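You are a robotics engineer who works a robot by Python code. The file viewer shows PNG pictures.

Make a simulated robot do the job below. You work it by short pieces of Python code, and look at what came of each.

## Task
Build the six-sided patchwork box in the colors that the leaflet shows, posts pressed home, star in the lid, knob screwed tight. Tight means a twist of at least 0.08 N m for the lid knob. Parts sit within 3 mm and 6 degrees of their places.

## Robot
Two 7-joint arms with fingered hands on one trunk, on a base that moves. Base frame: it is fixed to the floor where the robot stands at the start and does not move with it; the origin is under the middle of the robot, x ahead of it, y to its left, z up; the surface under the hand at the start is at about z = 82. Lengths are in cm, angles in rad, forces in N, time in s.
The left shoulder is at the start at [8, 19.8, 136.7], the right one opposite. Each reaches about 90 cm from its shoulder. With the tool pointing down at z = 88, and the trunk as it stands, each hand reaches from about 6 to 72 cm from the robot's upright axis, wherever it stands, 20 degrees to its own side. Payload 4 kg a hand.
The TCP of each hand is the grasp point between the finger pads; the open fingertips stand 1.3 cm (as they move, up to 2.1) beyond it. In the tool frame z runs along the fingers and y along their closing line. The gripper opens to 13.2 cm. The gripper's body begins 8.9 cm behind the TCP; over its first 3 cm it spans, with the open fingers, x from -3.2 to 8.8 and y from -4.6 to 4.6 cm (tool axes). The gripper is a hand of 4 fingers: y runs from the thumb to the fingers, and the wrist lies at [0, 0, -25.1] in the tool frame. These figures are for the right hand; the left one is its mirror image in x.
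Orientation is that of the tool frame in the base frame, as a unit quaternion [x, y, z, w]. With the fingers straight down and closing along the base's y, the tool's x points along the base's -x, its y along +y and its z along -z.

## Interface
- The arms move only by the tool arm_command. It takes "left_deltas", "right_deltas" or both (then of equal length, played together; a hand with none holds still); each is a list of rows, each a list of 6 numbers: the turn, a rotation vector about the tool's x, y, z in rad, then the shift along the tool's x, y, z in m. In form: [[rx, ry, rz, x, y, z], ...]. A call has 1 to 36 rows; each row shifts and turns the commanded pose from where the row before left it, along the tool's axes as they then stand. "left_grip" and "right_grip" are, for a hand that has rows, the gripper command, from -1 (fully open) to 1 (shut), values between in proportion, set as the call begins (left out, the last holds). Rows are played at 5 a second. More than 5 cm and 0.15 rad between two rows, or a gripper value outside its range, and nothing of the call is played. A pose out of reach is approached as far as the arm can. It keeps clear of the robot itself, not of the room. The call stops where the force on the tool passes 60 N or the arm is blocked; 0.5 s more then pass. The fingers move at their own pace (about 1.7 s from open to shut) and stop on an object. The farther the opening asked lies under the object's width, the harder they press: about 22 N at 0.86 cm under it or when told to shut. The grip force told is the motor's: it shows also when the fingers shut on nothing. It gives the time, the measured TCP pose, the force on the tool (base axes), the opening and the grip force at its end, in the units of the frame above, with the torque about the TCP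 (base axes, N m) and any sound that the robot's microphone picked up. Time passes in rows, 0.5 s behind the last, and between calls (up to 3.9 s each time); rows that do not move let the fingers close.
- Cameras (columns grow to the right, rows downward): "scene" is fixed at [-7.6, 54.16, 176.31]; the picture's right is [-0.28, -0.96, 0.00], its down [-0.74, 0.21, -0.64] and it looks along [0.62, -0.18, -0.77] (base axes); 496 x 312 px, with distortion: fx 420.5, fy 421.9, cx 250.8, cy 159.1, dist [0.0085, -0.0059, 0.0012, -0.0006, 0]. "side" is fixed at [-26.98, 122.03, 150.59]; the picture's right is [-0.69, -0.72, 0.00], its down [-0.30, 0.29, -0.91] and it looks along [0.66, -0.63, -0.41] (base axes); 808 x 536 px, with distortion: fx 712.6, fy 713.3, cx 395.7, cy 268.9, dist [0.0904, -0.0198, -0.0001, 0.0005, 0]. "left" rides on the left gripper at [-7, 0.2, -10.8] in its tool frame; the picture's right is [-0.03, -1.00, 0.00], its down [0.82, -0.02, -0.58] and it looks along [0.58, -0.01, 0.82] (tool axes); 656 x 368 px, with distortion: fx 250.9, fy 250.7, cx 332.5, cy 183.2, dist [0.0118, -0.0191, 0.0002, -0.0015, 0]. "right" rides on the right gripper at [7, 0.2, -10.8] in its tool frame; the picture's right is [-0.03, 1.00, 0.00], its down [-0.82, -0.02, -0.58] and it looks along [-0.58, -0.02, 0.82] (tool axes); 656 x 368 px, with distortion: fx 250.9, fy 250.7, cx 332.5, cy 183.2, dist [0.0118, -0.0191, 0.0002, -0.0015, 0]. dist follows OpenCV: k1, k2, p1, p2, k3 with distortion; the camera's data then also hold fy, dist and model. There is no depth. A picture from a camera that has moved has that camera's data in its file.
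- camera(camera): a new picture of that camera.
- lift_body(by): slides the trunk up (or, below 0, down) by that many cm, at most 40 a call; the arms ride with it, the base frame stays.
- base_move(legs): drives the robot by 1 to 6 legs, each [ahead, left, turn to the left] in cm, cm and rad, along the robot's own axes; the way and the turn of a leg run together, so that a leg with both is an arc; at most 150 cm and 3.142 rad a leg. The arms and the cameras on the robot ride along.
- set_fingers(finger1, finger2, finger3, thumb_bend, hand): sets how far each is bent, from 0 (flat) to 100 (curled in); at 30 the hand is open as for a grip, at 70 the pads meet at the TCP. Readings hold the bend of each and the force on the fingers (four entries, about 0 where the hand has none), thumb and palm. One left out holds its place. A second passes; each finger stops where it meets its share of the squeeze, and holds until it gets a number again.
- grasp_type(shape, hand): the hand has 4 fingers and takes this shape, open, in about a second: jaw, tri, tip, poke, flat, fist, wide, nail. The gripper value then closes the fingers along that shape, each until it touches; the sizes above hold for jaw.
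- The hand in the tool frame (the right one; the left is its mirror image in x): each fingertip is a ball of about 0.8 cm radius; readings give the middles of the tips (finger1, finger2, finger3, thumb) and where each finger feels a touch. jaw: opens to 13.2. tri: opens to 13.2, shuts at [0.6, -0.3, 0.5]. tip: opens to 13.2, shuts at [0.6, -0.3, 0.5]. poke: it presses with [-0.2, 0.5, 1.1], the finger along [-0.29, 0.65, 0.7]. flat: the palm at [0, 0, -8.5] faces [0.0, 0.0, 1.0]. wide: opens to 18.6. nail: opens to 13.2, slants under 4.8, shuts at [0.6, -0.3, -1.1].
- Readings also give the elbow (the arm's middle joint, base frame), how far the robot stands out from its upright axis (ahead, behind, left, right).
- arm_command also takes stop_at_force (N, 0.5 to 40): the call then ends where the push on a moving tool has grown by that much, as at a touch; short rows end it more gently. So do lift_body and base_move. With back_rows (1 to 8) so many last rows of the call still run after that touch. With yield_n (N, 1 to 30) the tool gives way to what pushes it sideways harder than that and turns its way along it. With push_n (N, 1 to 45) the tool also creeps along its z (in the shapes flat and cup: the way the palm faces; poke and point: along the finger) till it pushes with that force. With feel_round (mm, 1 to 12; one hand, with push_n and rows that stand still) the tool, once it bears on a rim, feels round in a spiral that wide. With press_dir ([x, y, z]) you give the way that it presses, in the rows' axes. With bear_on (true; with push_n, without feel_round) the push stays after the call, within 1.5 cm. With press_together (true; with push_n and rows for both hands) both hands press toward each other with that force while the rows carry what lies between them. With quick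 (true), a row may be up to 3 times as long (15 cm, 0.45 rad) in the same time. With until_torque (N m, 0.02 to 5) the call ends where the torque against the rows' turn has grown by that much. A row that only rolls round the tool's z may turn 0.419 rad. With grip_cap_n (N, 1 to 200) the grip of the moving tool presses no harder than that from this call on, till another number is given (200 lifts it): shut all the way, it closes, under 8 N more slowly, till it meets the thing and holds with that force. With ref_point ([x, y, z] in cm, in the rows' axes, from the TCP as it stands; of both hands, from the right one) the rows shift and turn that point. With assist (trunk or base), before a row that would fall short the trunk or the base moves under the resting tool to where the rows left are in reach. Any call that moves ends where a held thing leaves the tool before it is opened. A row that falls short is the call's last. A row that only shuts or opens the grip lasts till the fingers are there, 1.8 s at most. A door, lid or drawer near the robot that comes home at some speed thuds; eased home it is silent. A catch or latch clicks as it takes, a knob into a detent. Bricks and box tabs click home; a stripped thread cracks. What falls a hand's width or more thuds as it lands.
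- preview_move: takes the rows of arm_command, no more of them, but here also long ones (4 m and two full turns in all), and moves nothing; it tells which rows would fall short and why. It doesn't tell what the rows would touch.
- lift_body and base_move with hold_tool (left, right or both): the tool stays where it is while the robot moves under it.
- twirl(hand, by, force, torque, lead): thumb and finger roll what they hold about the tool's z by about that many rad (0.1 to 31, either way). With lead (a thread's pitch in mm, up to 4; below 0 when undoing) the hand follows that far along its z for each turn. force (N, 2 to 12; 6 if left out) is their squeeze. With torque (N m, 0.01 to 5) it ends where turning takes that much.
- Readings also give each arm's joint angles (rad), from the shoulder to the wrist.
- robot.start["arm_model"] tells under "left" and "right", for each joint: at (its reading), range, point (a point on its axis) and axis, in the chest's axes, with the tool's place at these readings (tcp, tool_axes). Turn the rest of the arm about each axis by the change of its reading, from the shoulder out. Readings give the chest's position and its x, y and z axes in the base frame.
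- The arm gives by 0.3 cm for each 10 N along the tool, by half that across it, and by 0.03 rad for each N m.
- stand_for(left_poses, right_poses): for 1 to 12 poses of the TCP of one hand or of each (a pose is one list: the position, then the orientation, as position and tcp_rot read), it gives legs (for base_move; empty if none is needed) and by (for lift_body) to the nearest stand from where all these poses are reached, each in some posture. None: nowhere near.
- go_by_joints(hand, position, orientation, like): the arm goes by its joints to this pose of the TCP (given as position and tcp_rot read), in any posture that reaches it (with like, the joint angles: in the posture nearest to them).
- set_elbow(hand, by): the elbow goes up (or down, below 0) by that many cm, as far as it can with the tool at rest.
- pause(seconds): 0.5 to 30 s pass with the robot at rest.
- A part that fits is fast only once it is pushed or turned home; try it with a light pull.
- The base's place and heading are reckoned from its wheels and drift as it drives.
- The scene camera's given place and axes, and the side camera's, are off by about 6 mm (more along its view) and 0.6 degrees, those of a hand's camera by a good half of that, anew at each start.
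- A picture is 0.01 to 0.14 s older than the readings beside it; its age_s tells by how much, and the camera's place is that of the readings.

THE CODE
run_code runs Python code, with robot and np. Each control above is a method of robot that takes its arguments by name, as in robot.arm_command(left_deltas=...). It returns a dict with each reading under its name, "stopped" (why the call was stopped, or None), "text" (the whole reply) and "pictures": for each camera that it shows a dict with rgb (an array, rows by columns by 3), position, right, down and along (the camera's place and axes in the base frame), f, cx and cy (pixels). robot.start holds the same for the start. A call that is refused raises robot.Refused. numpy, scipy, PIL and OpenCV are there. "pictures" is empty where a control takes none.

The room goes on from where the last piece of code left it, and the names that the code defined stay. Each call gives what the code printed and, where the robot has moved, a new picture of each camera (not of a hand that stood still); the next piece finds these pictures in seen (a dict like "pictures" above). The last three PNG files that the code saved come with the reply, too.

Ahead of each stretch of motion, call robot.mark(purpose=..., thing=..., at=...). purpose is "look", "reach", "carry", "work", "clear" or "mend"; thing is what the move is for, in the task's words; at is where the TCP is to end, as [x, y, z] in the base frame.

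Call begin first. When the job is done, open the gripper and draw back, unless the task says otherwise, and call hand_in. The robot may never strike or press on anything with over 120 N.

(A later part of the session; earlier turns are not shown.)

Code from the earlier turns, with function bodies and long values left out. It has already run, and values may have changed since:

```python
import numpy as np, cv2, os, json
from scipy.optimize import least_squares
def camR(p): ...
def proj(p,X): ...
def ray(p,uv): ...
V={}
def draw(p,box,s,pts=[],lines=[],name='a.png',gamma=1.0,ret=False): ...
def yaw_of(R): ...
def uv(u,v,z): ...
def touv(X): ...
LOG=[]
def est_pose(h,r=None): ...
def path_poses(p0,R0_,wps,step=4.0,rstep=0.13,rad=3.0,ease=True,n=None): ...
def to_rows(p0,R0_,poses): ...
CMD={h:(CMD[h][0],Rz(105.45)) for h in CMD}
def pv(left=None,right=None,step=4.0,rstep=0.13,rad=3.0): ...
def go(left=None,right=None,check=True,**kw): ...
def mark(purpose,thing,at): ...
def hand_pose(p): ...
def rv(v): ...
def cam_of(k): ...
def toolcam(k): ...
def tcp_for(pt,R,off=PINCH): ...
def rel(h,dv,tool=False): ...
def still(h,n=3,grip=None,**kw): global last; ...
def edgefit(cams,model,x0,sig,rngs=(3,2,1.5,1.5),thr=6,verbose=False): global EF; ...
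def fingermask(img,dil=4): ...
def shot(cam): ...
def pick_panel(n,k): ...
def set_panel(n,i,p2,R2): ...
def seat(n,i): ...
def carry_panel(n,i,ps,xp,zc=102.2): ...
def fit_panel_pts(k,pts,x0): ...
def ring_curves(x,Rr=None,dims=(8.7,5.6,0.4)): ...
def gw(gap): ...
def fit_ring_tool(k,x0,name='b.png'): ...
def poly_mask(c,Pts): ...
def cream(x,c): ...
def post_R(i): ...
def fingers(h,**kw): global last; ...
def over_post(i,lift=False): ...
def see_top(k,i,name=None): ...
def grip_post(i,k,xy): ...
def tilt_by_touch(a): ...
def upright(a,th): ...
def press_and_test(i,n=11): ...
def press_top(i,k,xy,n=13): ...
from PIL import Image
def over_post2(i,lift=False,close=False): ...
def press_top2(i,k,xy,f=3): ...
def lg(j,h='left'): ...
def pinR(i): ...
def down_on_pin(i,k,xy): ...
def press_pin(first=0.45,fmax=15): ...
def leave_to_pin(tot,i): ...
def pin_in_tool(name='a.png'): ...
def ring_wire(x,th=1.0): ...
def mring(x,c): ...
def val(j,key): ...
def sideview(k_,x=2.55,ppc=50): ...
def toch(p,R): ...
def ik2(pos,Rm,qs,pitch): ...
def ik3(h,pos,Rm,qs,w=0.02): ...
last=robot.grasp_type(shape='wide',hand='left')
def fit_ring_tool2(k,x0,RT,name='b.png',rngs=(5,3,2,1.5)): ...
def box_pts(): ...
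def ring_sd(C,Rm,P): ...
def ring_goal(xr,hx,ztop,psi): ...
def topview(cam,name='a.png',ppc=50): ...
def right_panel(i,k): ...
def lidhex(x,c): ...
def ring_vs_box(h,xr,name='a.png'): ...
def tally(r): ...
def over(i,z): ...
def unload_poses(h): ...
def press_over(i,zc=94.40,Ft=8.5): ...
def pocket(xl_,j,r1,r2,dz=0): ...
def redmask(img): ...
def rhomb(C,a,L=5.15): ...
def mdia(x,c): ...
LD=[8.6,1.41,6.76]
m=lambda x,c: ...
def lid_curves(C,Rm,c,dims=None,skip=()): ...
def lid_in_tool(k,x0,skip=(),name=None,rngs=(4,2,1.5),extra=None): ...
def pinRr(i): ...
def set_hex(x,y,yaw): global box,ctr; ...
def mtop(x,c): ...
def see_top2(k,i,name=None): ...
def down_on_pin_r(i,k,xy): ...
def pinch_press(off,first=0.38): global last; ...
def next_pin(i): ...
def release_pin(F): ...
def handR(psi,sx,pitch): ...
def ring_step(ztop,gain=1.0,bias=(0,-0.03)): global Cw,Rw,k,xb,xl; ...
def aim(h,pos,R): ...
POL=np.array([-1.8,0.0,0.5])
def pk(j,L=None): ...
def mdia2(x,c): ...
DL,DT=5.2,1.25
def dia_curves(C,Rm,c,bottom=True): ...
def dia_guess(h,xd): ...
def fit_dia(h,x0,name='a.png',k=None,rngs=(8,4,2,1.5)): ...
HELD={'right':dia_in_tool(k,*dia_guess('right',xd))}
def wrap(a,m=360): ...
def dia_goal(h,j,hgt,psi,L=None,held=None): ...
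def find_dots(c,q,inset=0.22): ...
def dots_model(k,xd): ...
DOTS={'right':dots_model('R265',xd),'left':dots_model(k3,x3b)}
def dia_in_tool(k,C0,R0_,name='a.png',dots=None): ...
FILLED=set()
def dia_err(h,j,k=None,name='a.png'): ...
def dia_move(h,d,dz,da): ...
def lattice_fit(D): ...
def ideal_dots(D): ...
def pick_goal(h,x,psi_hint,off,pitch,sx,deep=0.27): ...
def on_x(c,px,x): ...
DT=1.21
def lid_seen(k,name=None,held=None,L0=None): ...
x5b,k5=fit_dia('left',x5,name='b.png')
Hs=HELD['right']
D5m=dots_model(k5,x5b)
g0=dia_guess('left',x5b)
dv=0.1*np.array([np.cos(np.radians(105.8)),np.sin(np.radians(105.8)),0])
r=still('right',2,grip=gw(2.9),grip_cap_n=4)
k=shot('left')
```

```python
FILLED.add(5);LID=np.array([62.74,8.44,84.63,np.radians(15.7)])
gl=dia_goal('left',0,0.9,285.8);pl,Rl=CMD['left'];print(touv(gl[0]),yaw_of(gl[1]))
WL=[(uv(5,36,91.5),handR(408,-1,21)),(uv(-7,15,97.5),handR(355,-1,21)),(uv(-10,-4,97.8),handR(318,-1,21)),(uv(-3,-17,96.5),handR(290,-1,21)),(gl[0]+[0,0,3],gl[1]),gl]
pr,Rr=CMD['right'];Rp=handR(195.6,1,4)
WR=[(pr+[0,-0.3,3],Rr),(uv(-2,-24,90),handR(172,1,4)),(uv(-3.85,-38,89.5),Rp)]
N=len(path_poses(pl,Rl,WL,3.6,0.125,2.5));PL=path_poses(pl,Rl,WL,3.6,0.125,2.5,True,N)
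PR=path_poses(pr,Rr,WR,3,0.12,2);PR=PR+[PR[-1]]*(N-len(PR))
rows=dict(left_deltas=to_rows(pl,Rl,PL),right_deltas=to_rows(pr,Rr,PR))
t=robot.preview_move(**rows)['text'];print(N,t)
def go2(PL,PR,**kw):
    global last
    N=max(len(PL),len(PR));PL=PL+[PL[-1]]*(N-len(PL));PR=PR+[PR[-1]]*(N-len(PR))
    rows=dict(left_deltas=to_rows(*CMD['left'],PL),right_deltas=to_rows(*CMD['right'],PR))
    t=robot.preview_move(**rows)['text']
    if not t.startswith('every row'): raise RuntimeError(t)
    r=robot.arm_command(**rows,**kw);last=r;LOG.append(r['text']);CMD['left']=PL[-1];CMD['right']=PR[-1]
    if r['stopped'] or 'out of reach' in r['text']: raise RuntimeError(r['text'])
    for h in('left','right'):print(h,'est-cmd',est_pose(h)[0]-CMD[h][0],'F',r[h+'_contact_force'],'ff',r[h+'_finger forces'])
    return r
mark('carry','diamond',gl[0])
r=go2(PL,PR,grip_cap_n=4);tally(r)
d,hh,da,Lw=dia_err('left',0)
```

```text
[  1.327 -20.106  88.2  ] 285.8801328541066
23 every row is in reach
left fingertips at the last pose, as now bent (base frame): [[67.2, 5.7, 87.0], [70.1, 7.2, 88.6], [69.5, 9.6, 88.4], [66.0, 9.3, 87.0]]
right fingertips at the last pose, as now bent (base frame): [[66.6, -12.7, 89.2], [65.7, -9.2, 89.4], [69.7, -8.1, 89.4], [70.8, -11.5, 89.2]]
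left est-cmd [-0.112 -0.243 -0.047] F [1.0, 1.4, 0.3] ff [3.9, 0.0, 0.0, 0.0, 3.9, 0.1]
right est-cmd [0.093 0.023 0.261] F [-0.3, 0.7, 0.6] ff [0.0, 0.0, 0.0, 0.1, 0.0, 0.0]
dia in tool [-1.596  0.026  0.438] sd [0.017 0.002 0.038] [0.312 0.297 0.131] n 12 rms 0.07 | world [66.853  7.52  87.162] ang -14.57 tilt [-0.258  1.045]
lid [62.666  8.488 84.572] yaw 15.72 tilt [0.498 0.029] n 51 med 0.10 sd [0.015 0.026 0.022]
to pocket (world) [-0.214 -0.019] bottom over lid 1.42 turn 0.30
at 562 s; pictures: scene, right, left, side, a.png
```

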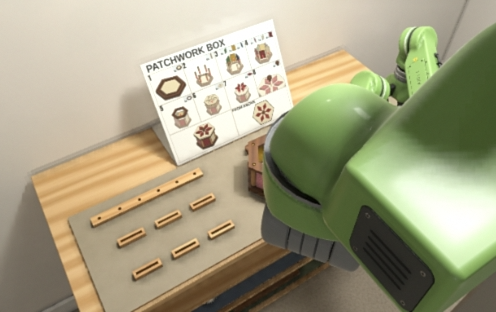

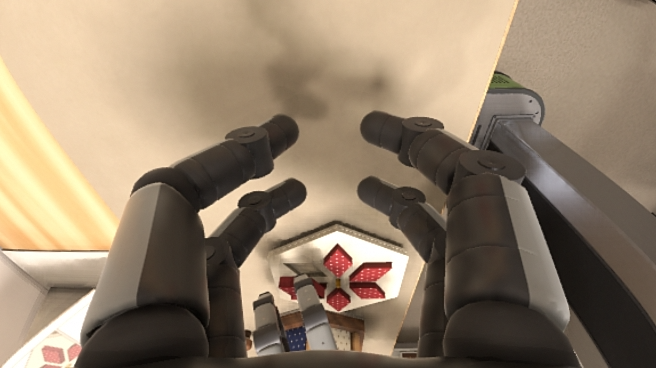

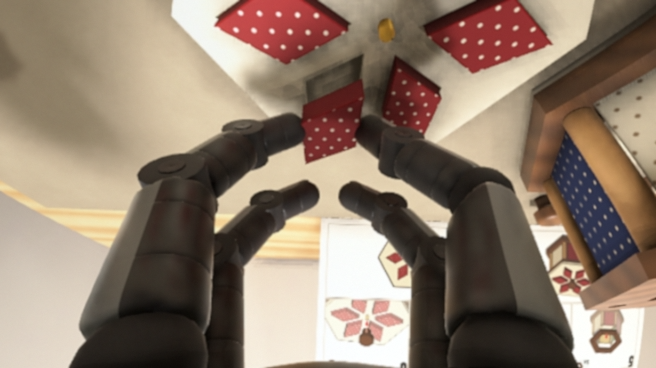

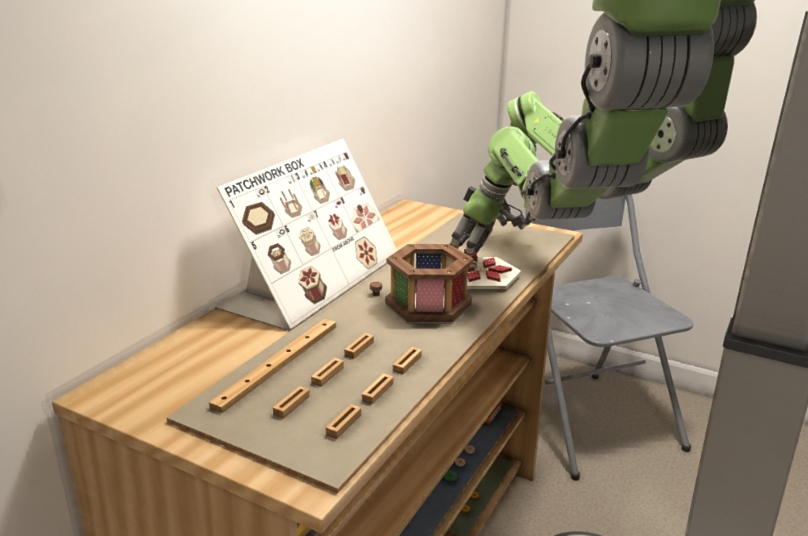

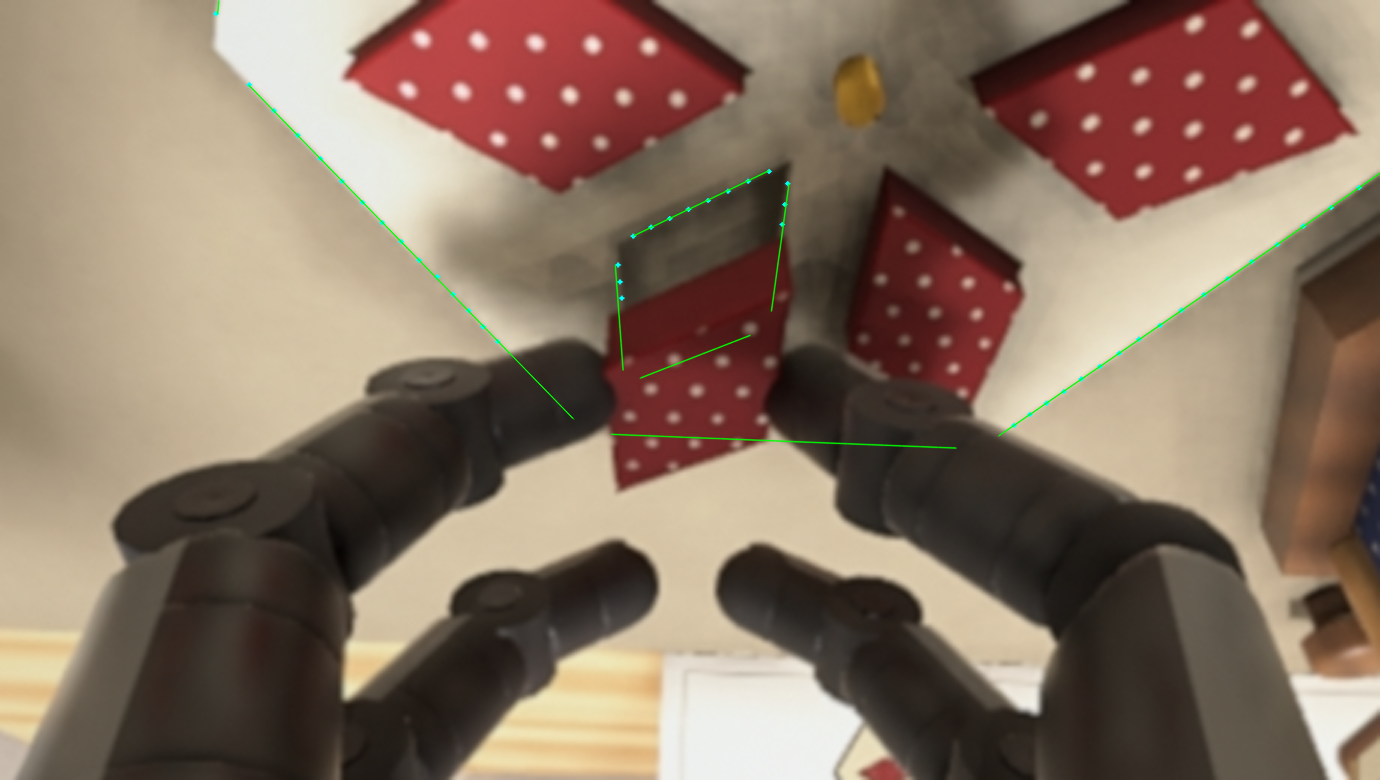

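```python
kL=[kk for kk in V if V[kk]['cam']=='left' and kk!='Lx'][-1]
def star_dots(k,C,Rm,js):
    c=toolcam(k);c['mask']=fingermask(c['rgb'],3);out=[];cp=np.array(c['position'])
    for j in js:
        pc=pocket([0,0,0,0],j,LD[1],LD[2]).mean(0);q=C+rhomb(pc+[0,0,0.6],np.radians(-30-60*j),DL)@Rm.T
        qq=(q-cp)@camR(c).T
        if (qq[:,2]<1).any() or (np.hypot(qq[:,0],qq[:,1])>1.6*qq[:,2]).any(): continue
        if poly_mask(c,q)[3:-3,3:-3].sum()<100: continue
        c2=dict(c);c2['mask']=c['mask'].copy();c2['mask'][:4]=1;c2['mask'][-4:]=1;c2['mask'][:,:4]=1;c2['mask'][:,-4:]=1
        dd=find_dots(c2,q,0.3)
        if len(dd):out.append(dd)
    return c,np.vstack(out)
def dots_to_lid(k,C,Rm,js):
    c,dd=star_dots(k,C,Rm,js);o=Rm.T@(np.array(c['position'])-C);rr=ray(c,dd)@Rm
    return o+rr*((0.6-o[2])/rr[:,2])[:,None]
def lid_by_dots(k,C0,R0_,SD,js,sig=(.3,.3,.3,.005,.005,.02)):
    c,dd=star_dots(k,C0,R0_,js);x=np.zeros(6);P=lambda x:proj(c,C0+x[:3]+SD@(rv(x[3:])@R0_).T)
    for lim in(5,2,1):
        dist=np.linalg.norm(P(x)[:,None]-dd[None],axis=2);j=dist.argmin(1);ok=dist.min(1)<lim
        x=least_squares(lambda x:np.r_[((P(x)-dd[j])[ok]/0.1).ravel(),x/sig],x,loss='cauchy').x
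    print('dots n',ok.sum(),'rms %.2f'%np.sqrt(np.mean((P(x)-dd[j])[ok]**2)),'shift',x[:3],np.degrees(x[3:]))
    return C0+x[:3],rv(x[3:])@R0_
def err_from(h,j,k,C,Rm):
    Cd,Rd=HELD[h];tp,tR=hand_pose(V[k]);bot=Rm.T@(Cd+Rd@[0,0,-DT]-C);pc=pocket([0,0,0,0],j,LD[1],LD[2]).mean(0)
    W=Rm.T@Rd;da=wrap(-30-60*j-np.degrees(np.arctan2(W[1,0],W[0,0])),180);d=tR@Rm@np.r_[(pc-bot)[:2],0]
    print('by dots: to pocket',d[:2],'height %.2f turn %.2f'%(bot[2],da));return d,bot[2],da
C,Rm,Lw=lid_seen(kL,None,HELD['left']);SD=dots_to_lid(kL,C,Rm,(1,4,5));print(len(SD))
gl=dia_move('left',d*0.8,-(hh-0.2),da)
r=go(left=[(gl[0]+[0,0,0.6],gl[1]),gl],step=0.6,rad=0.3,grip_cap_n=4);tally(r)
k=shot('left');d,hh,da,Lw=dia_err('left',0,k);C,Rm,Lw=lid_seen(k,None,HELD['left'])
d2,hh2,da2=err_from('left',0,k,*lid_by_dots(k,C,Rm,SD,(1,4,5)))
```

```text
lid [62.666  8.488 84.572] yaw 15.72 tilt [0.498 0.029] n 51 med 0.10 sd [0.015 0.026 0.022]
32
left rows 4 cmd [68.054  8.16  86.985] est-cmd [-0.158 -0.303  0.009] yaw 286.16 tilt [20.273  5.205]
t=563.1 stopped=None
 left pos [67.9, 8.0, 87.0] F [-0.4, -0.2, -0.1] T [0.0, -0.02, -0.02] gap 1.84 gf 2.9 ff [3.9, 0.0, 0.0, 0.0, 3.9, 0.1]
  left_touch: [[-1.84, 1.27, 0.64], None, None, [-1.93, -1.33, 0.67]]
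  left joints allow a turn about the tool's z of: [5.236, -0.873]
dia in tool [-1.596  0.026  0.439] sd [0.017 0.002 0.037] [0.309 0.295 0.129] n 12 rms 0.07 | world [66.634  7.451 86.003] ang -14.48 tilt [-0.202  0.999]
lid [62.585  8.456 84.684] yaw 15.69 tilt [0.27  0.139] n 44 med 0.09 sd [0.013 0.038 0.013]
to pocket (world) [-0.087  0.015] bottom over lid 0.13 turn 0.18
lid [62.585  8.456 84.684] yaw 15.69 tilt [0.27  0.139] n 44 med 0.09 sd [0.013 0.038 0.013]
dots n 26 rms 0.13 shift [ 0.021  0.019 -0.004] [ 0.184 -0.116 -0.095]
by dots: to pocket [-0.061  0.013] height 0.13 turn 0.33
at 563 s; pictures: scene, left, side, a.png
```

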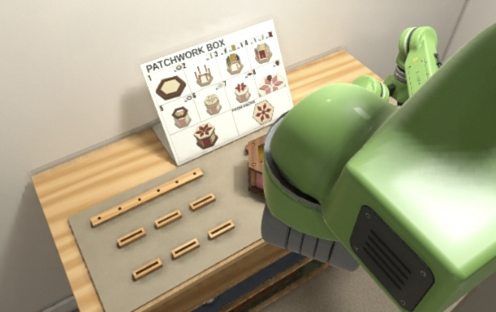

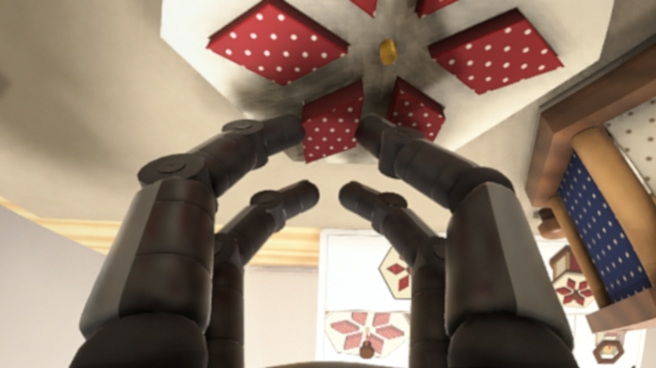

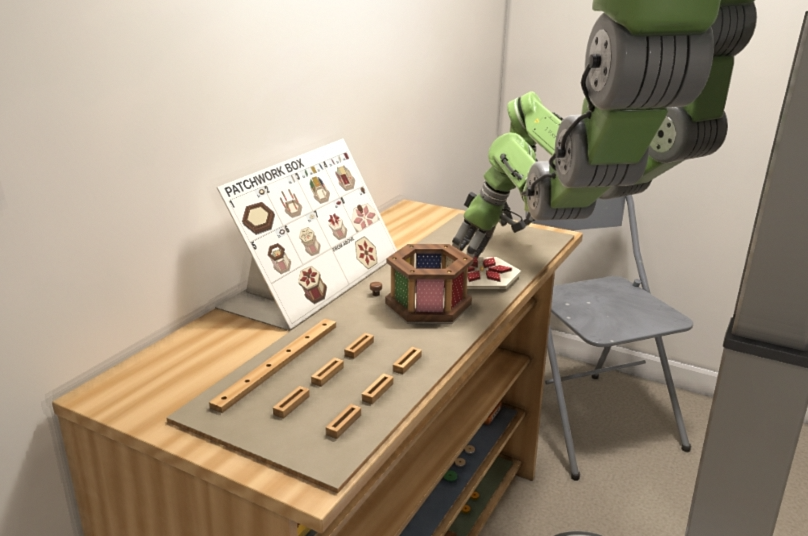

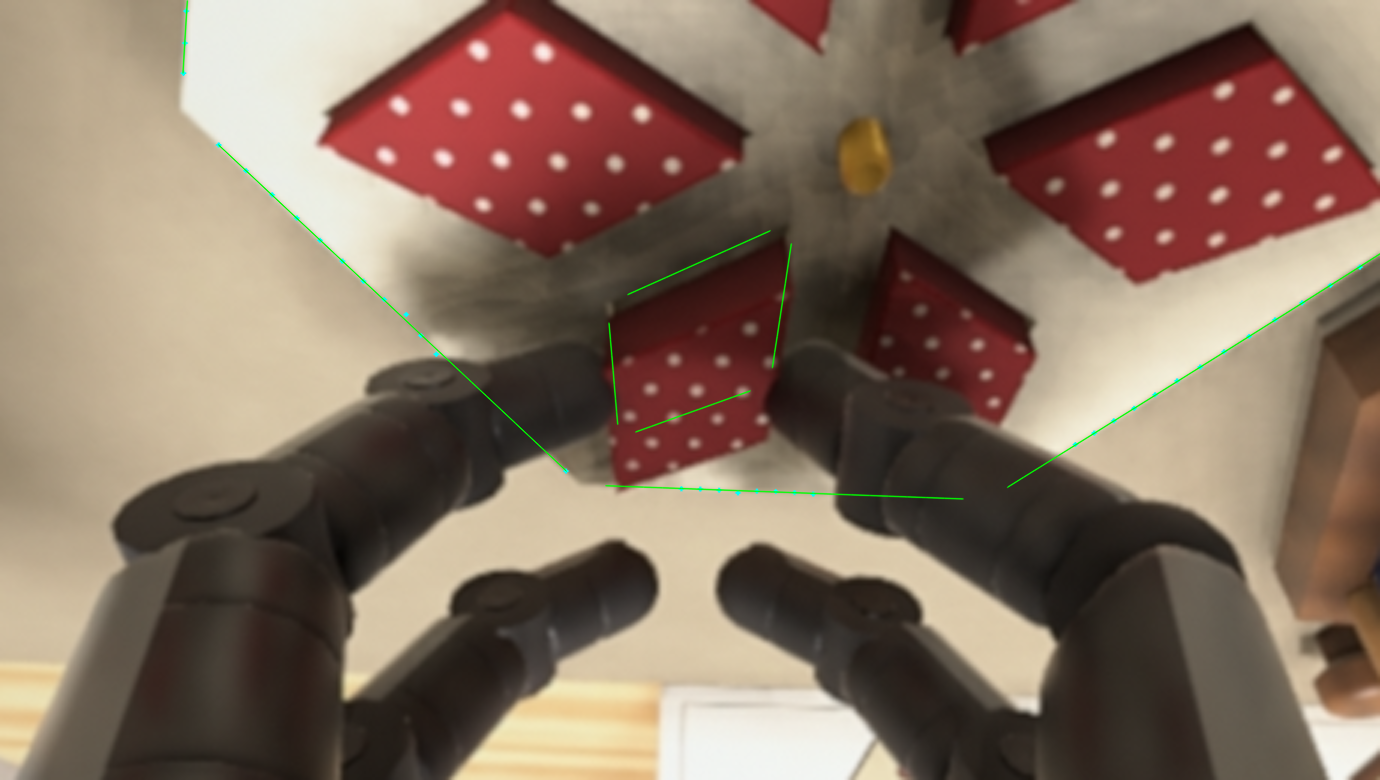

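```python
gl=dia_move('left',np.array([-0.05,0.012,0]),-(hh+0.1),0.2)
r=go(left=[gl],n=2,tail=1,grip_cap_n=4);tally(r)
k=shot('left');d,hh,da,Lw=dia_err('left',0,k,name=None);C,Rm,Lw=lid_seen(k,None,HELD['left'])
d2,hh2,da2=err_from('left',0,k,*lid_by_dots(k,C,Rm,SD,(1,4,5)))
nrm=[np.array([np.cos(np.radians(a)),np.sin(np.radians(a)),0]) for a in(45.7,105.7)]
off=max(abs(n@(d+d2)/2) for n in nrm);print('worst side offset',off)
if off<0.055:
    mark('clear','diamond',CMD['left'][0])
    r=still('left',2,grip=gw(2.8),grip_cap_n=4);tally(r);lg(len(LOG)-1)
    Hs=HELD['left'];HELD['left']=(Hs[0]+CMD['left'][1].T@[0,0,-0.6-hh],Hs[1])
    d,hh,da,Lw=dia_err('left',0)
```

```text
left rows 2 cmd [68.003  8.176 86.759] est-cmd [-0.117 -0.331  0.017] yaw 286.68 tilt [20.197  5.468]
t=563.8 stopped=None
 left pos [67.88, 7.83, 86.74] F [0.7, 0.5, 1.8] T [0.06, 0.04, 0.05] gap 1.84 gf 2.9 ff [3.9, 0.0, 0.0, 0.1, 5.6, 0.0]
  left_touch: [[-1.81, 1.27, 0.61], None, None, [-1.96, -1.5, 0.91]]
  left joints allow a turn about the tool's z of: [5.236, -0.873]
dia in tool [-1.598  0.029  0.427] sd [0.015 0.002 0.033] [0.341 0.316 0.139] n 12 rms 0.06 | world [66.621  7.425 85.796] ang -14.06 tilt [-0.217  0.953]
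lid [62.607  8.471 84.671] yaw 15.62 tilt [0.325 0.137] n 47 med 0.05 sd [0.013 0.034 0.012]
to pocket (world) [-0.055  0.049] bottom over lid -0.06 turn -0.32
lid [62.607  8.471 84.671] yaw 15.62 tilt [0.325 0.137] n 47 med 0.05 sd [0.013 0.034 0.012]
dots n 24 rms 0.22 shift [ 0.016  0.02  -0.01 ] [ 0.249  0.053 -0.173]
by dots: to pocket [-0.035  0.052] height -0.08 turn -0.07
worst side offset 0.060755461135615516
at 564 s; pictures: scene, side
```

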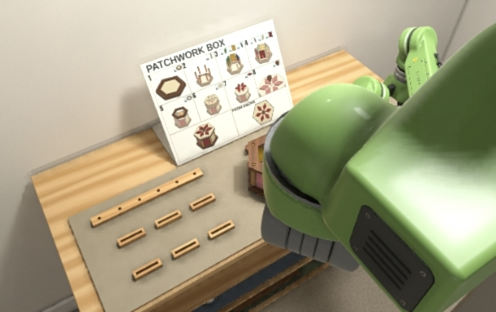

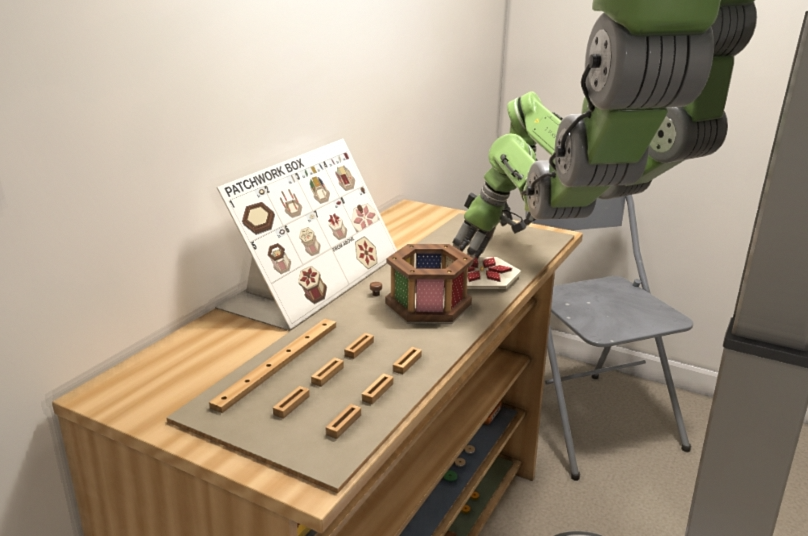

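```python
mark('clear','diamond',CMD['left'][0]+[0,0,0.08])
r=go(left=[rel('left',[-0.01,0.03,0.08])],lgrip=gw(2.8),n=1,tail=2,grip_cap_n=4);tally(r)
Hs=HELD['left'];HELD['left']=(Hs[0]+CMD['left'][1].T@[0,0,-0.6],Hs[1])
d,hh,da,Lw=dia_err('left',0)
```

```text
left rows 1 cmd [67.993  8.206 86.839] est-cmd [-0.128 -0.299 -0.12 ] yaw 286.70 tilt [20.16   5.415]
t=565.4 stopped=None
 left pos [67.85, 7.87, 86.74] F [-0.2, -0.4, 0.0] T [-0.03, -0.01, 0.01] gap 2.9 gf 0.0 ff [0.1, 0.0, 0.0, 0.1, 0.7, 0.0]
  left_mean force: [0.07, -0.84, 0.13]
  left_touch: [None, None, None, [-2.18, -3.16, 0.8]]
  right_mean force: [0.18, -0.04, -0.12]
  left joints allow a turn about the tool's z of: [5.236, -0.873]
dia in tool [-1.551  0.088  0.963] sd [0.13  0.087 0.154] [3.446 3.517 3.339] n 1 rms 0.00 | world [66.848  7.493 85.258] ang -13.99 tilt [-0.691  1.176]
lid [62.548  8.751 84.622] yaw 17.27 tilt [0.291 0.34 ] n 51 med 0.07 sd [0.012 0.034 0.014]
to pocket (world) [-0.325  0.378] bottom over lid -0.56 turn 1.27
at 565 s; pictures: scene, left, side, a.png
```

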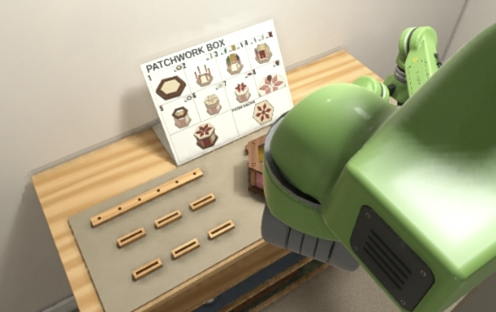

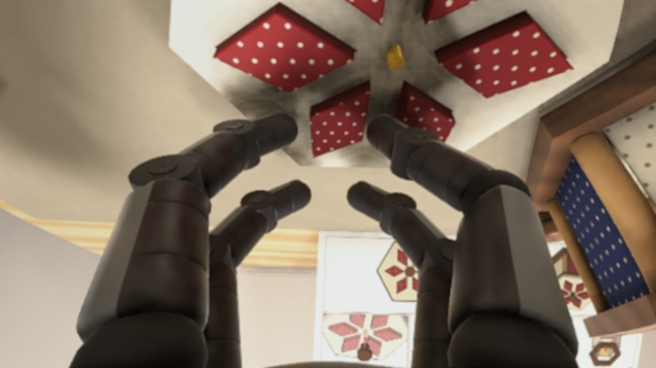

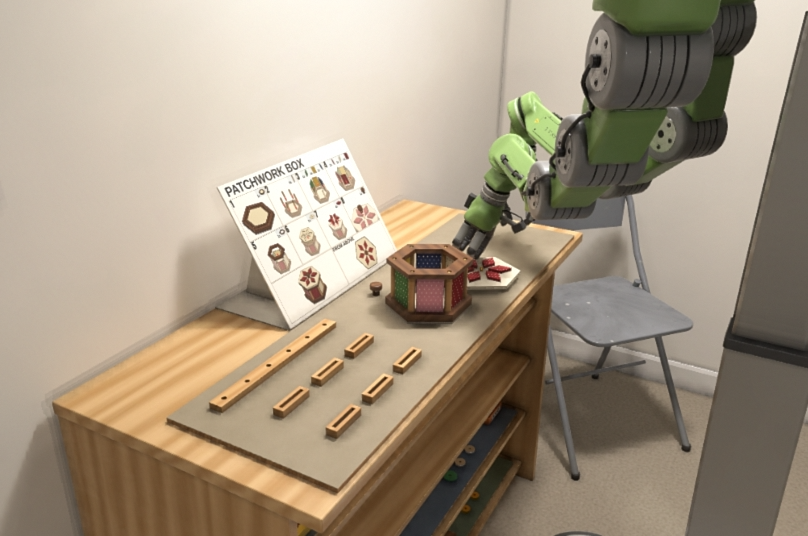

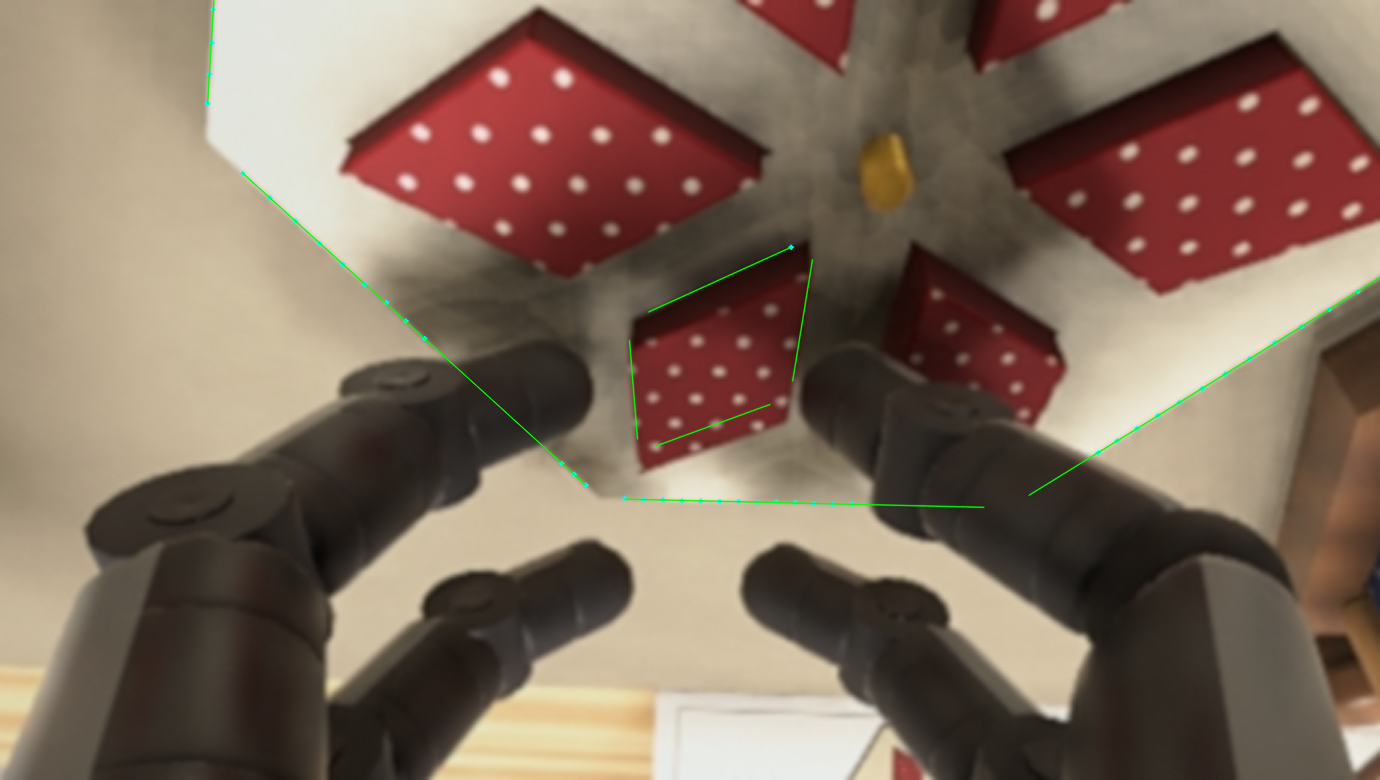

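```python
kL=[kk for kk in V if V[kk]['cam']=='left' and kk!='Lx'][-1]
LID=Lw.copy()
HELD['left']=(HELD['left'][0]+CMD['left'][1].T@np.r_[d[:2],0]*1.0,HELD['left'][1])
d,hh,da,Lw=dia_err('left',0,kL,name=None);FILLED.add(0)
KN=uv(11.5,1.5,85.0)
cand=[]
for kk in V:
    if V[kk]['cam'] in('left','right') and kk!='Lx':
        try:c=cam_of(kk)
        except Exception: continue
        q=(KN-np.array(c['position']))@camR(c).T
        if q[2]>3 and np.hypot(*q[:2])<1.3*q[2]:
            p=proj(c,KN[None])[0]
            if 25<p[0]<630 and 25<p[1]<340:
                f=c['rgb'][int(p[1])-2:int(p[1])+3,int(p[0])-2:int(p[0])+3].reshape(-1,3).mean(0)
                if f[0]>1.3*f[2] and f[0]>1.2*f[1]: cand.append((round(float(np.linalg.norm(q)),1),kk,p))
cand.sort(key=lambda t:t[0]);print([(a,b) for a,b,_ in cand])
sel=cand[:8]+[t for t in cand[8:] if t[1][0]=='R'][:4]
tiles=[]
for a,kk,p in sel:
    t=draw(V[kk],(p[0]-25,p[1]-25,p[0]+25,p[1]+25),7,ret=True,gamma=0.7);t=cv2.resize(t,(350,350));cv2.putText(t,kk,(5,20),0,0.7,(0,255,0),2);tiles.append(t)
while len(tiles)%4:tiles.append(np.zeros((350,350,3),np.uint8))
Image.fromarray(np.vstack([np.hstack(tiles[i:i+4]) for i in range(0,len(tiles),4)])).save('a.png')
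ks=shot('side');draw(V[ks],(355,270,400,305),20,name='b.png')
```

```text
dia in tool [-1.706 -0.325  0.948] sd [0.015 0.002 0.035] [0.309 0.282 0.123] n 13 rms 0.08 | world [66.586  7.844 85.211] ang -12.80 tilt [0.288 0.562]
lid [62.556  8.733 84.616] yaw 17.40 tilt [0.305 0.173] n 50 med 0.06 sd [0.012 0.033 0.013]
to pocket (world) [-0.032  0.006] bottom over lid -0.60 turn 0.20
[(19.7, 'L205'), (20.0, 'R253'), (20.2, 'L144'), (20.9, 'L268'), (20.9, 'L270'), (20.9, 'L273'), (21.1, 'L275'), (21.6, 'R252'), (21.8, 'L204'), (22.1, 'L125'), (22.4, 'L236'), (22.5, 'L234'), (22.6, 'L228'), (22.6, 'L229'), (22.8, 'L206'), (22.9, 'L227'), (22.9, 'L260'), (22.9, 'L261'), (22.9, 'L262'), (23.1, 'L195'), (23.1, 'R249'), (23.2, 'L259'), (23.8, 'L258'), (23.9, 'L126'), (23.9, 'L225'), (24.0, 'L5'), (24.0, 'L6'), (24.4, 'L238'), (24.4, 'R248'), (24.6, 'L217'), (25.7, 'L201'), (25.7, 'R220'), (25.8, 'L233'), (26.2, 'R181'), (26.3, 'L104'), (26.3, 'L215'), (26.4, 'L216'), (26.5, 'L170'), (26.5, 'R183'), (26.8, 'L200'), (27.0, 'R222'), (27.1, 'R246'), (27.2, 'R219'), (27.3, 'L197'), (27.7, 'R178'), (27.8, 'R251'), (27.9, 'R243'), (28.4, 'L8'), (28.4, 'L196'), (28.6, 'L141'), (28.7, 'R221'), (28.9, 'R250'), (29.4, 'R310'), (29.4, 'R311'), (29.5, 'R306'), (29.5, 'R308'), (29.6, 'R223'), (29.7, 'L109'), (29.8, 'R304'), (29.9, 'R208'), (29.9, 'R211'), (30.1, 'L7'), (30.2, 'R1'), (30.6, 'R2'), (30.6, 'L213'), (31.1, 'L4'), (31.5, 'L314'), (31.5, 'L315'), (31.5, 'L316'), (31.6, 'L303'), (31.7, 'L132'), (31.7, 'L301'), (31.7, 'L313'), (31.8, 'L299'), (31.9, 'L152'), (32.0, 'L297'), (33.2, 'L167'), (33.8, 'L151'), (34.6, 'R242'), (34.9, 'L3'), (36.0, 'L146'), (37.6, 'L210'), (39.7, 'L257'), (40.2, 'R207'), (40.6, 'L140'), (41.6, 'L171'), (41.6, 'L179'), (41.6, 'L185'), (42.3, 'L137'), (42.5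, 'R7'), (42.5, 'R122'), (42.5, 'R139'), (42.6, 'R8'), (42.6, 'R106'), (42.6, 'R116'), (42.6, 'R128'), (42.6, 'R134'), (42.6, 'R136'), (42.6, 'R142'), (42.6, 'R154'), (42.6, 'R158'), (42.6, 'R162'), (42.6, 'R172'), (42.6, 'R175'), (42.7, 'R3'), (42.7, 'R111'), (42.7, 'R148'), (42.7, 'R168'), (46.8, 'R0'), (51.0, 'L159')]
at 565 s; pictures: a.png, b.png
```

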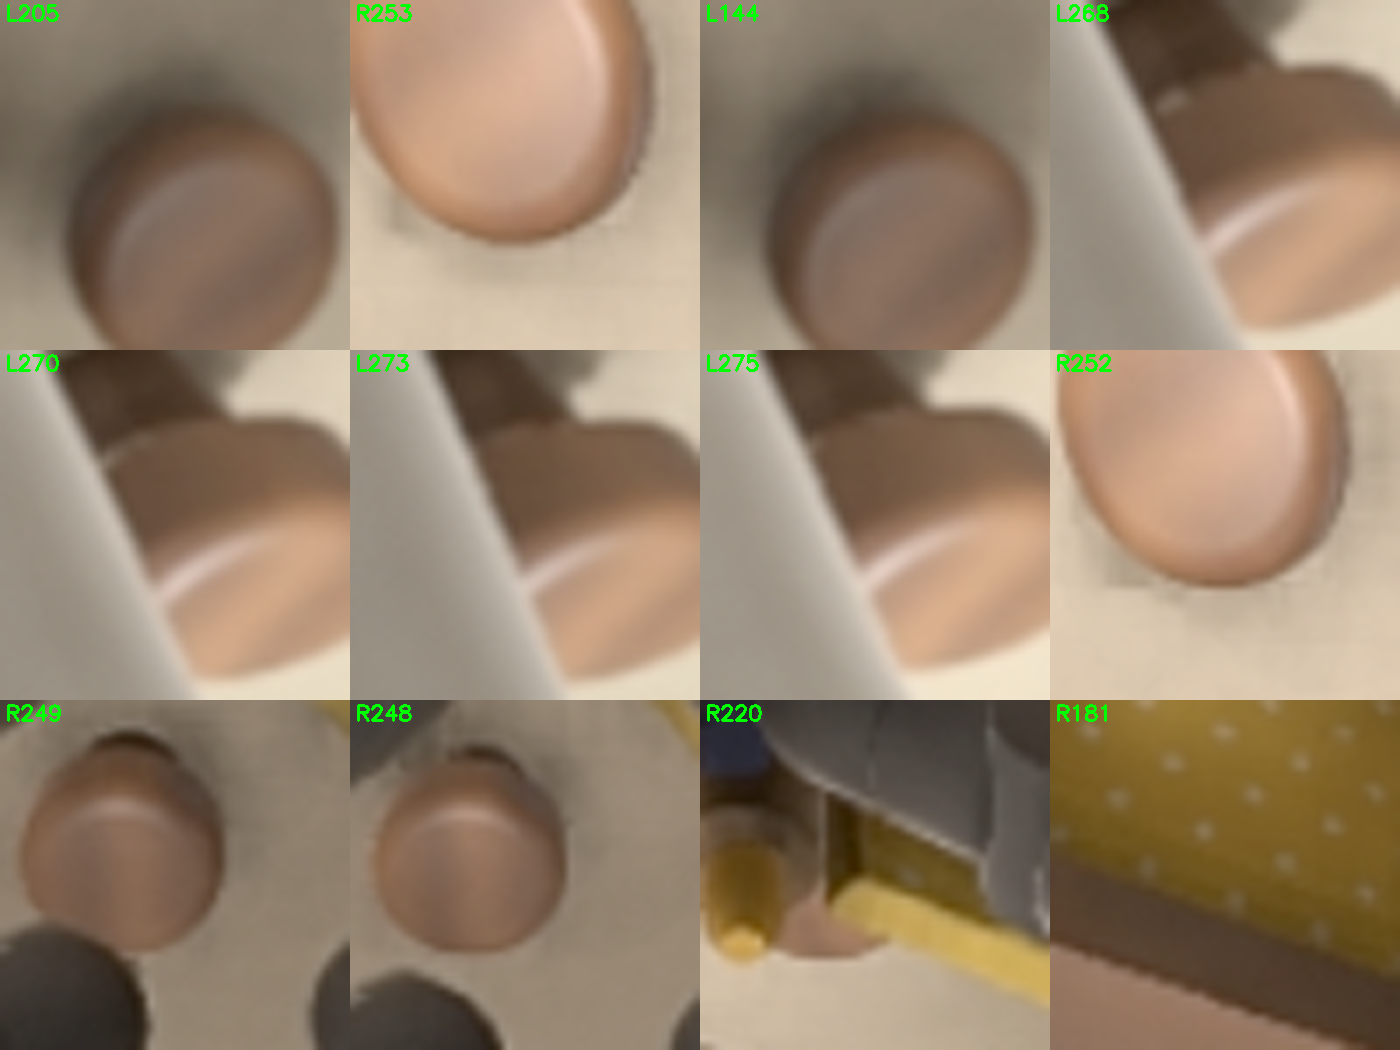

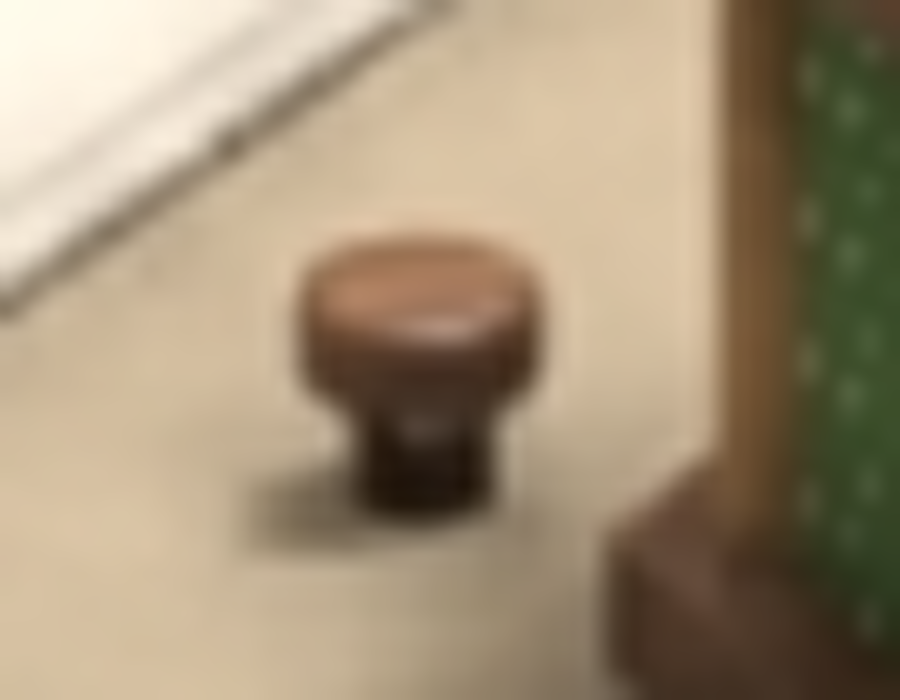

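```python
from scipy.spatial import ConvexHull
def knob_pts(dm):
    rh,hs,H,rho,rs=dm;th=np.linspace(0,2*np.pi,72,endpoint=False);ph=np.linspace(0,np.pi/2,7)
    prof=[(rh-rho+rho*np.sin(p),hs+rho-rho*np.cos(p)) for p in ph]+[(rh-rho+rho*np.cos(p),H-rho+rho*np.sin(p)) for p in ph]
    head=np.vstack([np.c_[r*np.cos(th),r*np.sin(th),z+0*th] for r,z in prof])
    stem=np.vstack([np.c_[rs*np.cos(th),rs*np.sin(th),z+0*th] for z in(0,hs)])
    return head,stem
def hull3(c,X,n):
    q=proj(c,X);v=ConvexHull(q).vertices;v=np.roll(v,-np.argmin(q[v,0]+0.37*q[v,1]));v=np.r_[v,v[0]]
    s=np.r_[0,np.cumsum(np.linalg.norm(np.diff(q[v],axis=0),axis=1))];t=np.linspace(0,s[-1],n,endpoint=False)
    return np.stack([np.interp(t,s,X[v,i]) for i in range(3)],1)
def knob_curves(B,Rk,dm,c,keep=None):
    head,stem=knob_pts(dm);Lh=hull3(c,B+head@Rk.T,48);Ls=hull3(c,B+stem@Rk.T,36)
    if keep is None:
        poly=proj(c,Lh).astype(np.float32);keep=np.array([cv2.pointPolygonTest(poly,(float(a),float(b)),True)<-1.5 for a,b in proj(c,Ls)])
        return keep
    out=[Lh]
    if keep.sum()>3:
        idx=np.nonzero(keep)[0];br=np.nonzero(np.diff(idx)>1)[0]
        if len(br):idx=np.roll(idx,-(br[0]+1))
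        out.append(Ls[idx])
    return out
views=[ks,'R306','R311','R248','R249','R253','L205','L268']
cs=[cam_of(kk) for kk in views]
for c,kk in zip(cs,views):
    if kk[0] in 'LR':c['mask']=fingermask(c['rgb'],2)*0
dm0=np.array([1.3,1.4,2.6,0.3,0.75]);B0=uv(11.6,1.6,82.97)
def show_knob(cs,views,Bs,dm,name='a.png',Rk=np.eye(3),half=35):
    tiles=[]
    for c,kk,B in zip(cs,views,Bs):
        p=proj(c,(B+Rk@[0,0,1.6])[None])[0];kp=knob_curves(B,Rk,dm,c);hf=half if kk[0] in 'LR' else 14
        t=draw(c,(p[0]-hf,p[1]-hf,p[0]+hf,p[1]+hf),max(5,175//hf),[],[proj(c,L) for L in knob_curves(B,Rk,dm,c,kp)],ret=True,gamma=0.7);t=cv2.resize(t,(350,350));cv2.putText(t,kk,(5,20),0,0.7,(0,255,0),2);tiles.append(t)
    while len(tiles)%4:tiles.append(np.zeros((350,350,3),np.uint8))
    Image.fromarray(np.vstack([np.hstack(tiles[i:i+4]) for i in range(0,len(tiles),4)])).save(name)
show_knob(cs,views,[B0]*8,dm0)
```

```text
at 565 s; pictures: a.png
```

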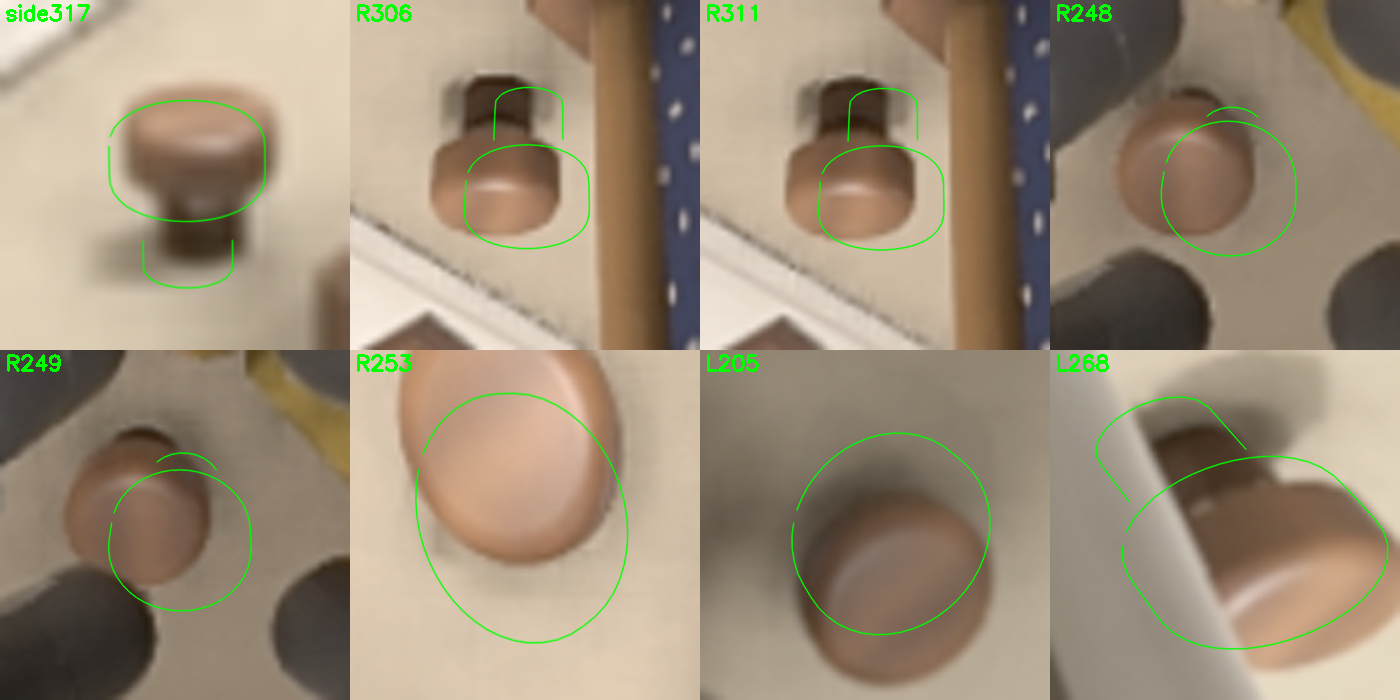

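```python
B0=uv(12.0,0.75,82.97)
views=[ks,'R306','R248','R253','L205']
cs=[cam_of(kk) for kk in views]
for i,c in enumerate(cs):c['idx']=i
x=np.r_[B0,dm0,np.zeros(3*len(cs))]
sig=np.r_[.5,.5,.05,.1,.2,.2,.1,.1,np.array([[.15,.15,.15]]+[[.07,.07,.07]]*(len(cs)-1)).ravel()]
for it in range(2):
    KP=[knob_curves(x[:3]+x[8+3*i:11+3*i],np.eye(3),x[3:8],c) for i,c in enumerate(cs)]
    m=lambda x,c:knob_curves(x[:3]+x[8+3*c['idx']:11+3*c['idx']],np.eye(3),x[3:8],c,KP[c['idx']])
    xx=x.copy();xx[8:]=0
    x=edgefit(cs,m,xx,sig,rngs=(5,3,2) if it==0 else(3,2,1.5),verbose=False)
print(x[:3],touv(x[:3]),'dims',x[3:8],'offs',x[8:],EF['n'],EF['med'])
KB,KD=x[:3].copy(),x[3:8].copy()
show_knob(cs,views,[x[:3]+x[8+3*i:11+3*i] for i in range(len(cs))],KD)
```

```text
[72.754 31.111 82.974] [11.857  0.775 82.974] dims [1.325 1.321 2.552 0.238 0.753] offs [-0.012 -0.005 -0.069 -0.009  0.007  0.002  0.058 -0.043  0.002  0.009 -0.007  0.045 -0.045  0.047 -0.022] 264 0.10871436045584766
at 565 s; pictures: a.png
```

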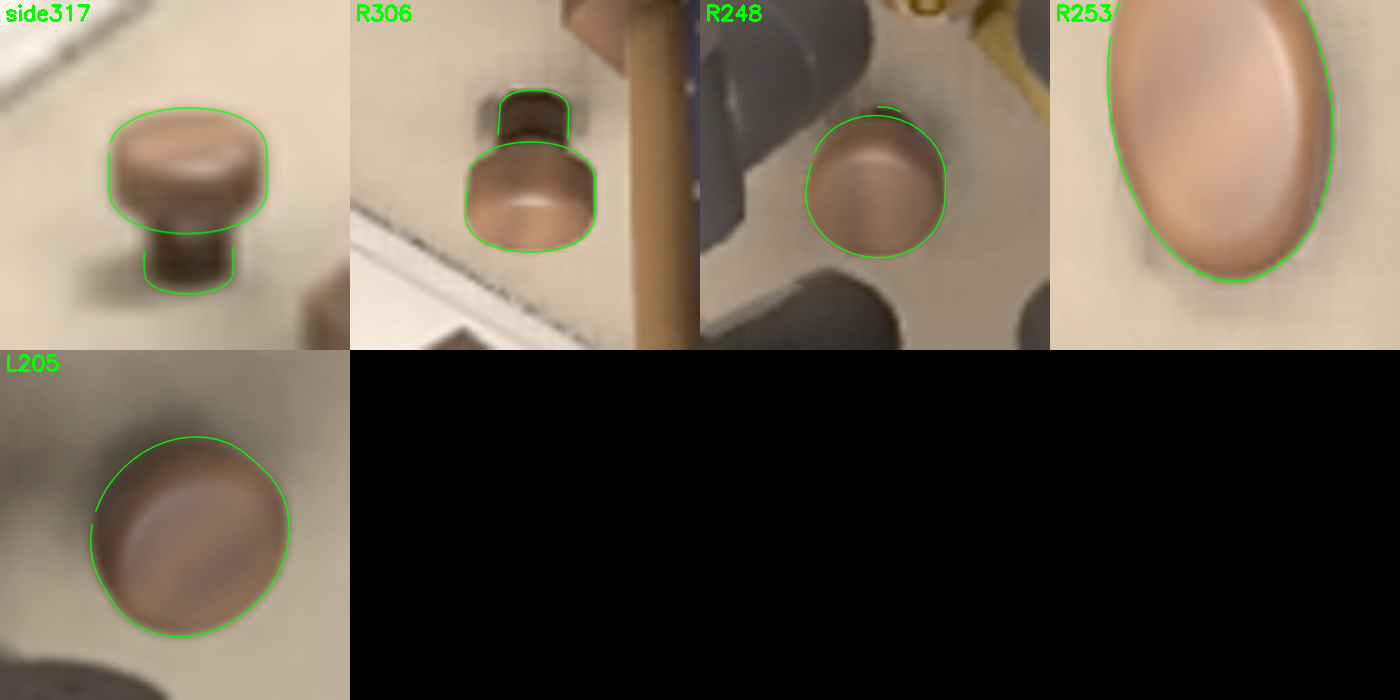

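```python
pl,Rl=CMD['left']
RK=handR(285.6,1,4)   # camera side raised a little, it hangs over the box
print(RK)
ph=tcp_for([KB[0],KB[1],97.3],RK,POL);print(touv(ph))
WL=[(pl+[0.1,-0.3,3.5],Rl),(uv(7,-15,97),handR(285.6,-1,8)),(ph,RK)]
print(pv(left=WL+[(ph-[0,0,12.5],RK)]))
mark('reach','knob',ph)
r=go(left=WL,step=3.5,rad=2.5,grip_cap_n=200);tally(r)
last=robot.grasp_type(shape='tip',hand='left');r=last;LOG.append(r['text']);tally(r);print(r['text'])
k=shot('left')
```

```text
[[ 0.961  0.269 -0.067]
 [ 0.268 -0.963 -0.019]
 [-0.07   0.    -0.998]]
[13.687  0.775 97.673]
(12, 'left hand would fall short: row 11, 12 (row 11: the arm is stretched; short by 1.1 cm and 0.0 rad; the last pose is in reach with the trunk moved by -5.0 cm; with assist the robot looks for a place from which the rows are in reach)\nleft fingertips at the last pose, as now bent (base frame): [[73.1, 28.6, 84.5], [76.5, 30.1, 84.5], [75.5, 33.5, 84.6], [71.8, 33.1, 84.5]]')
left rows 10 cmd [74.517 31.604 97.673] est-cmd [-0.194 -0.137 -0.182] yaw 285.54 tilt [-4.036 -1.376]
t=567.9 stopped=None
 left pos [74.36, 31.53, 97.5] F [-0.3, 0.0, 0.5] T [0.02, -0.01, -0.01] gap 2.75 gf 0.1 ff [0.1, 0.0, 0.1, 0.0, 0.1, 0.0]
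  left joints allow a turn about the tool's z of: [4.363, -1.745]
time_s: 568.8
left_position: [74.41, 31.49, 97.53]
left_tcp_rot: [0.99, 0.135, -0.036, 0.007]
left_contact_force: [0.7, -0.2, -0.8]
left_torque: [0.0, 0.02, 0.01]
left_finger_gap: 12.6
left_finger_force: 0.1
left_shape: tip
left_bend: [31.0, 31.0, 31.0, 32.0]
left_finger forces: [0.0, 0.1, 0.0, 0.0, 0.1, 0.0]
left_fingertips: [[-1.75, 7.2, 0.56], [1.83, 7.23, 0.64], [1.79, -7.24, 0.53], [-1.84, -7.29, 0.52]]
left_joint angles: [-0.393, 0.853, 0.243, 0.627, 2.372, 2.239, 1.171]
left_elbow: [45.08, 35.81, 121.76]
right_position: [68.13, -10.44, 89.73]
right_tcp_rot: [0.799, -0.601, -0.025, -0.02]
right_contact_force: [0.1, 0.8, 0.4]
right_torque: [0.01, 0.0, -0.01]
right_finger_gap: 2.97
right_finger_force: 0.0
right_shape: wide
right_bend: [61.0, 62.0, 62.0, 61.0]
right_finger forces: [0.0, 0.0, 0.0, 0.0, 0.0, 0.1]
right_fingertips: [[1.81, 2.17, 0.51], [-1.81, 2.29, 0.52], [-1.82, -2.12, 0.44], [1.74, -2.19, 0.48]]
right_joint angles: [0.581, 0.002, 0.672, 1.197, 2.26, 2.442, -1.515]
right_elbow: [39.03, -2.82, 109.6]
trunk travel left (down, up): [-78.1, 5.9]
robot x, y, heading: [13.81, 18.2, 0.27]
stands out: [69.3, 27.5, 28.4, 52.5]
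chest position: [14.17, 18.19, 137.1]
chest axes: [[0.9639, 0.2663, -0.0028], [-0.2663, 0.9639, 0.0014], [0.0031, -0.0006, 1.0]]
at 569 s; pictures: scene, left, side
```

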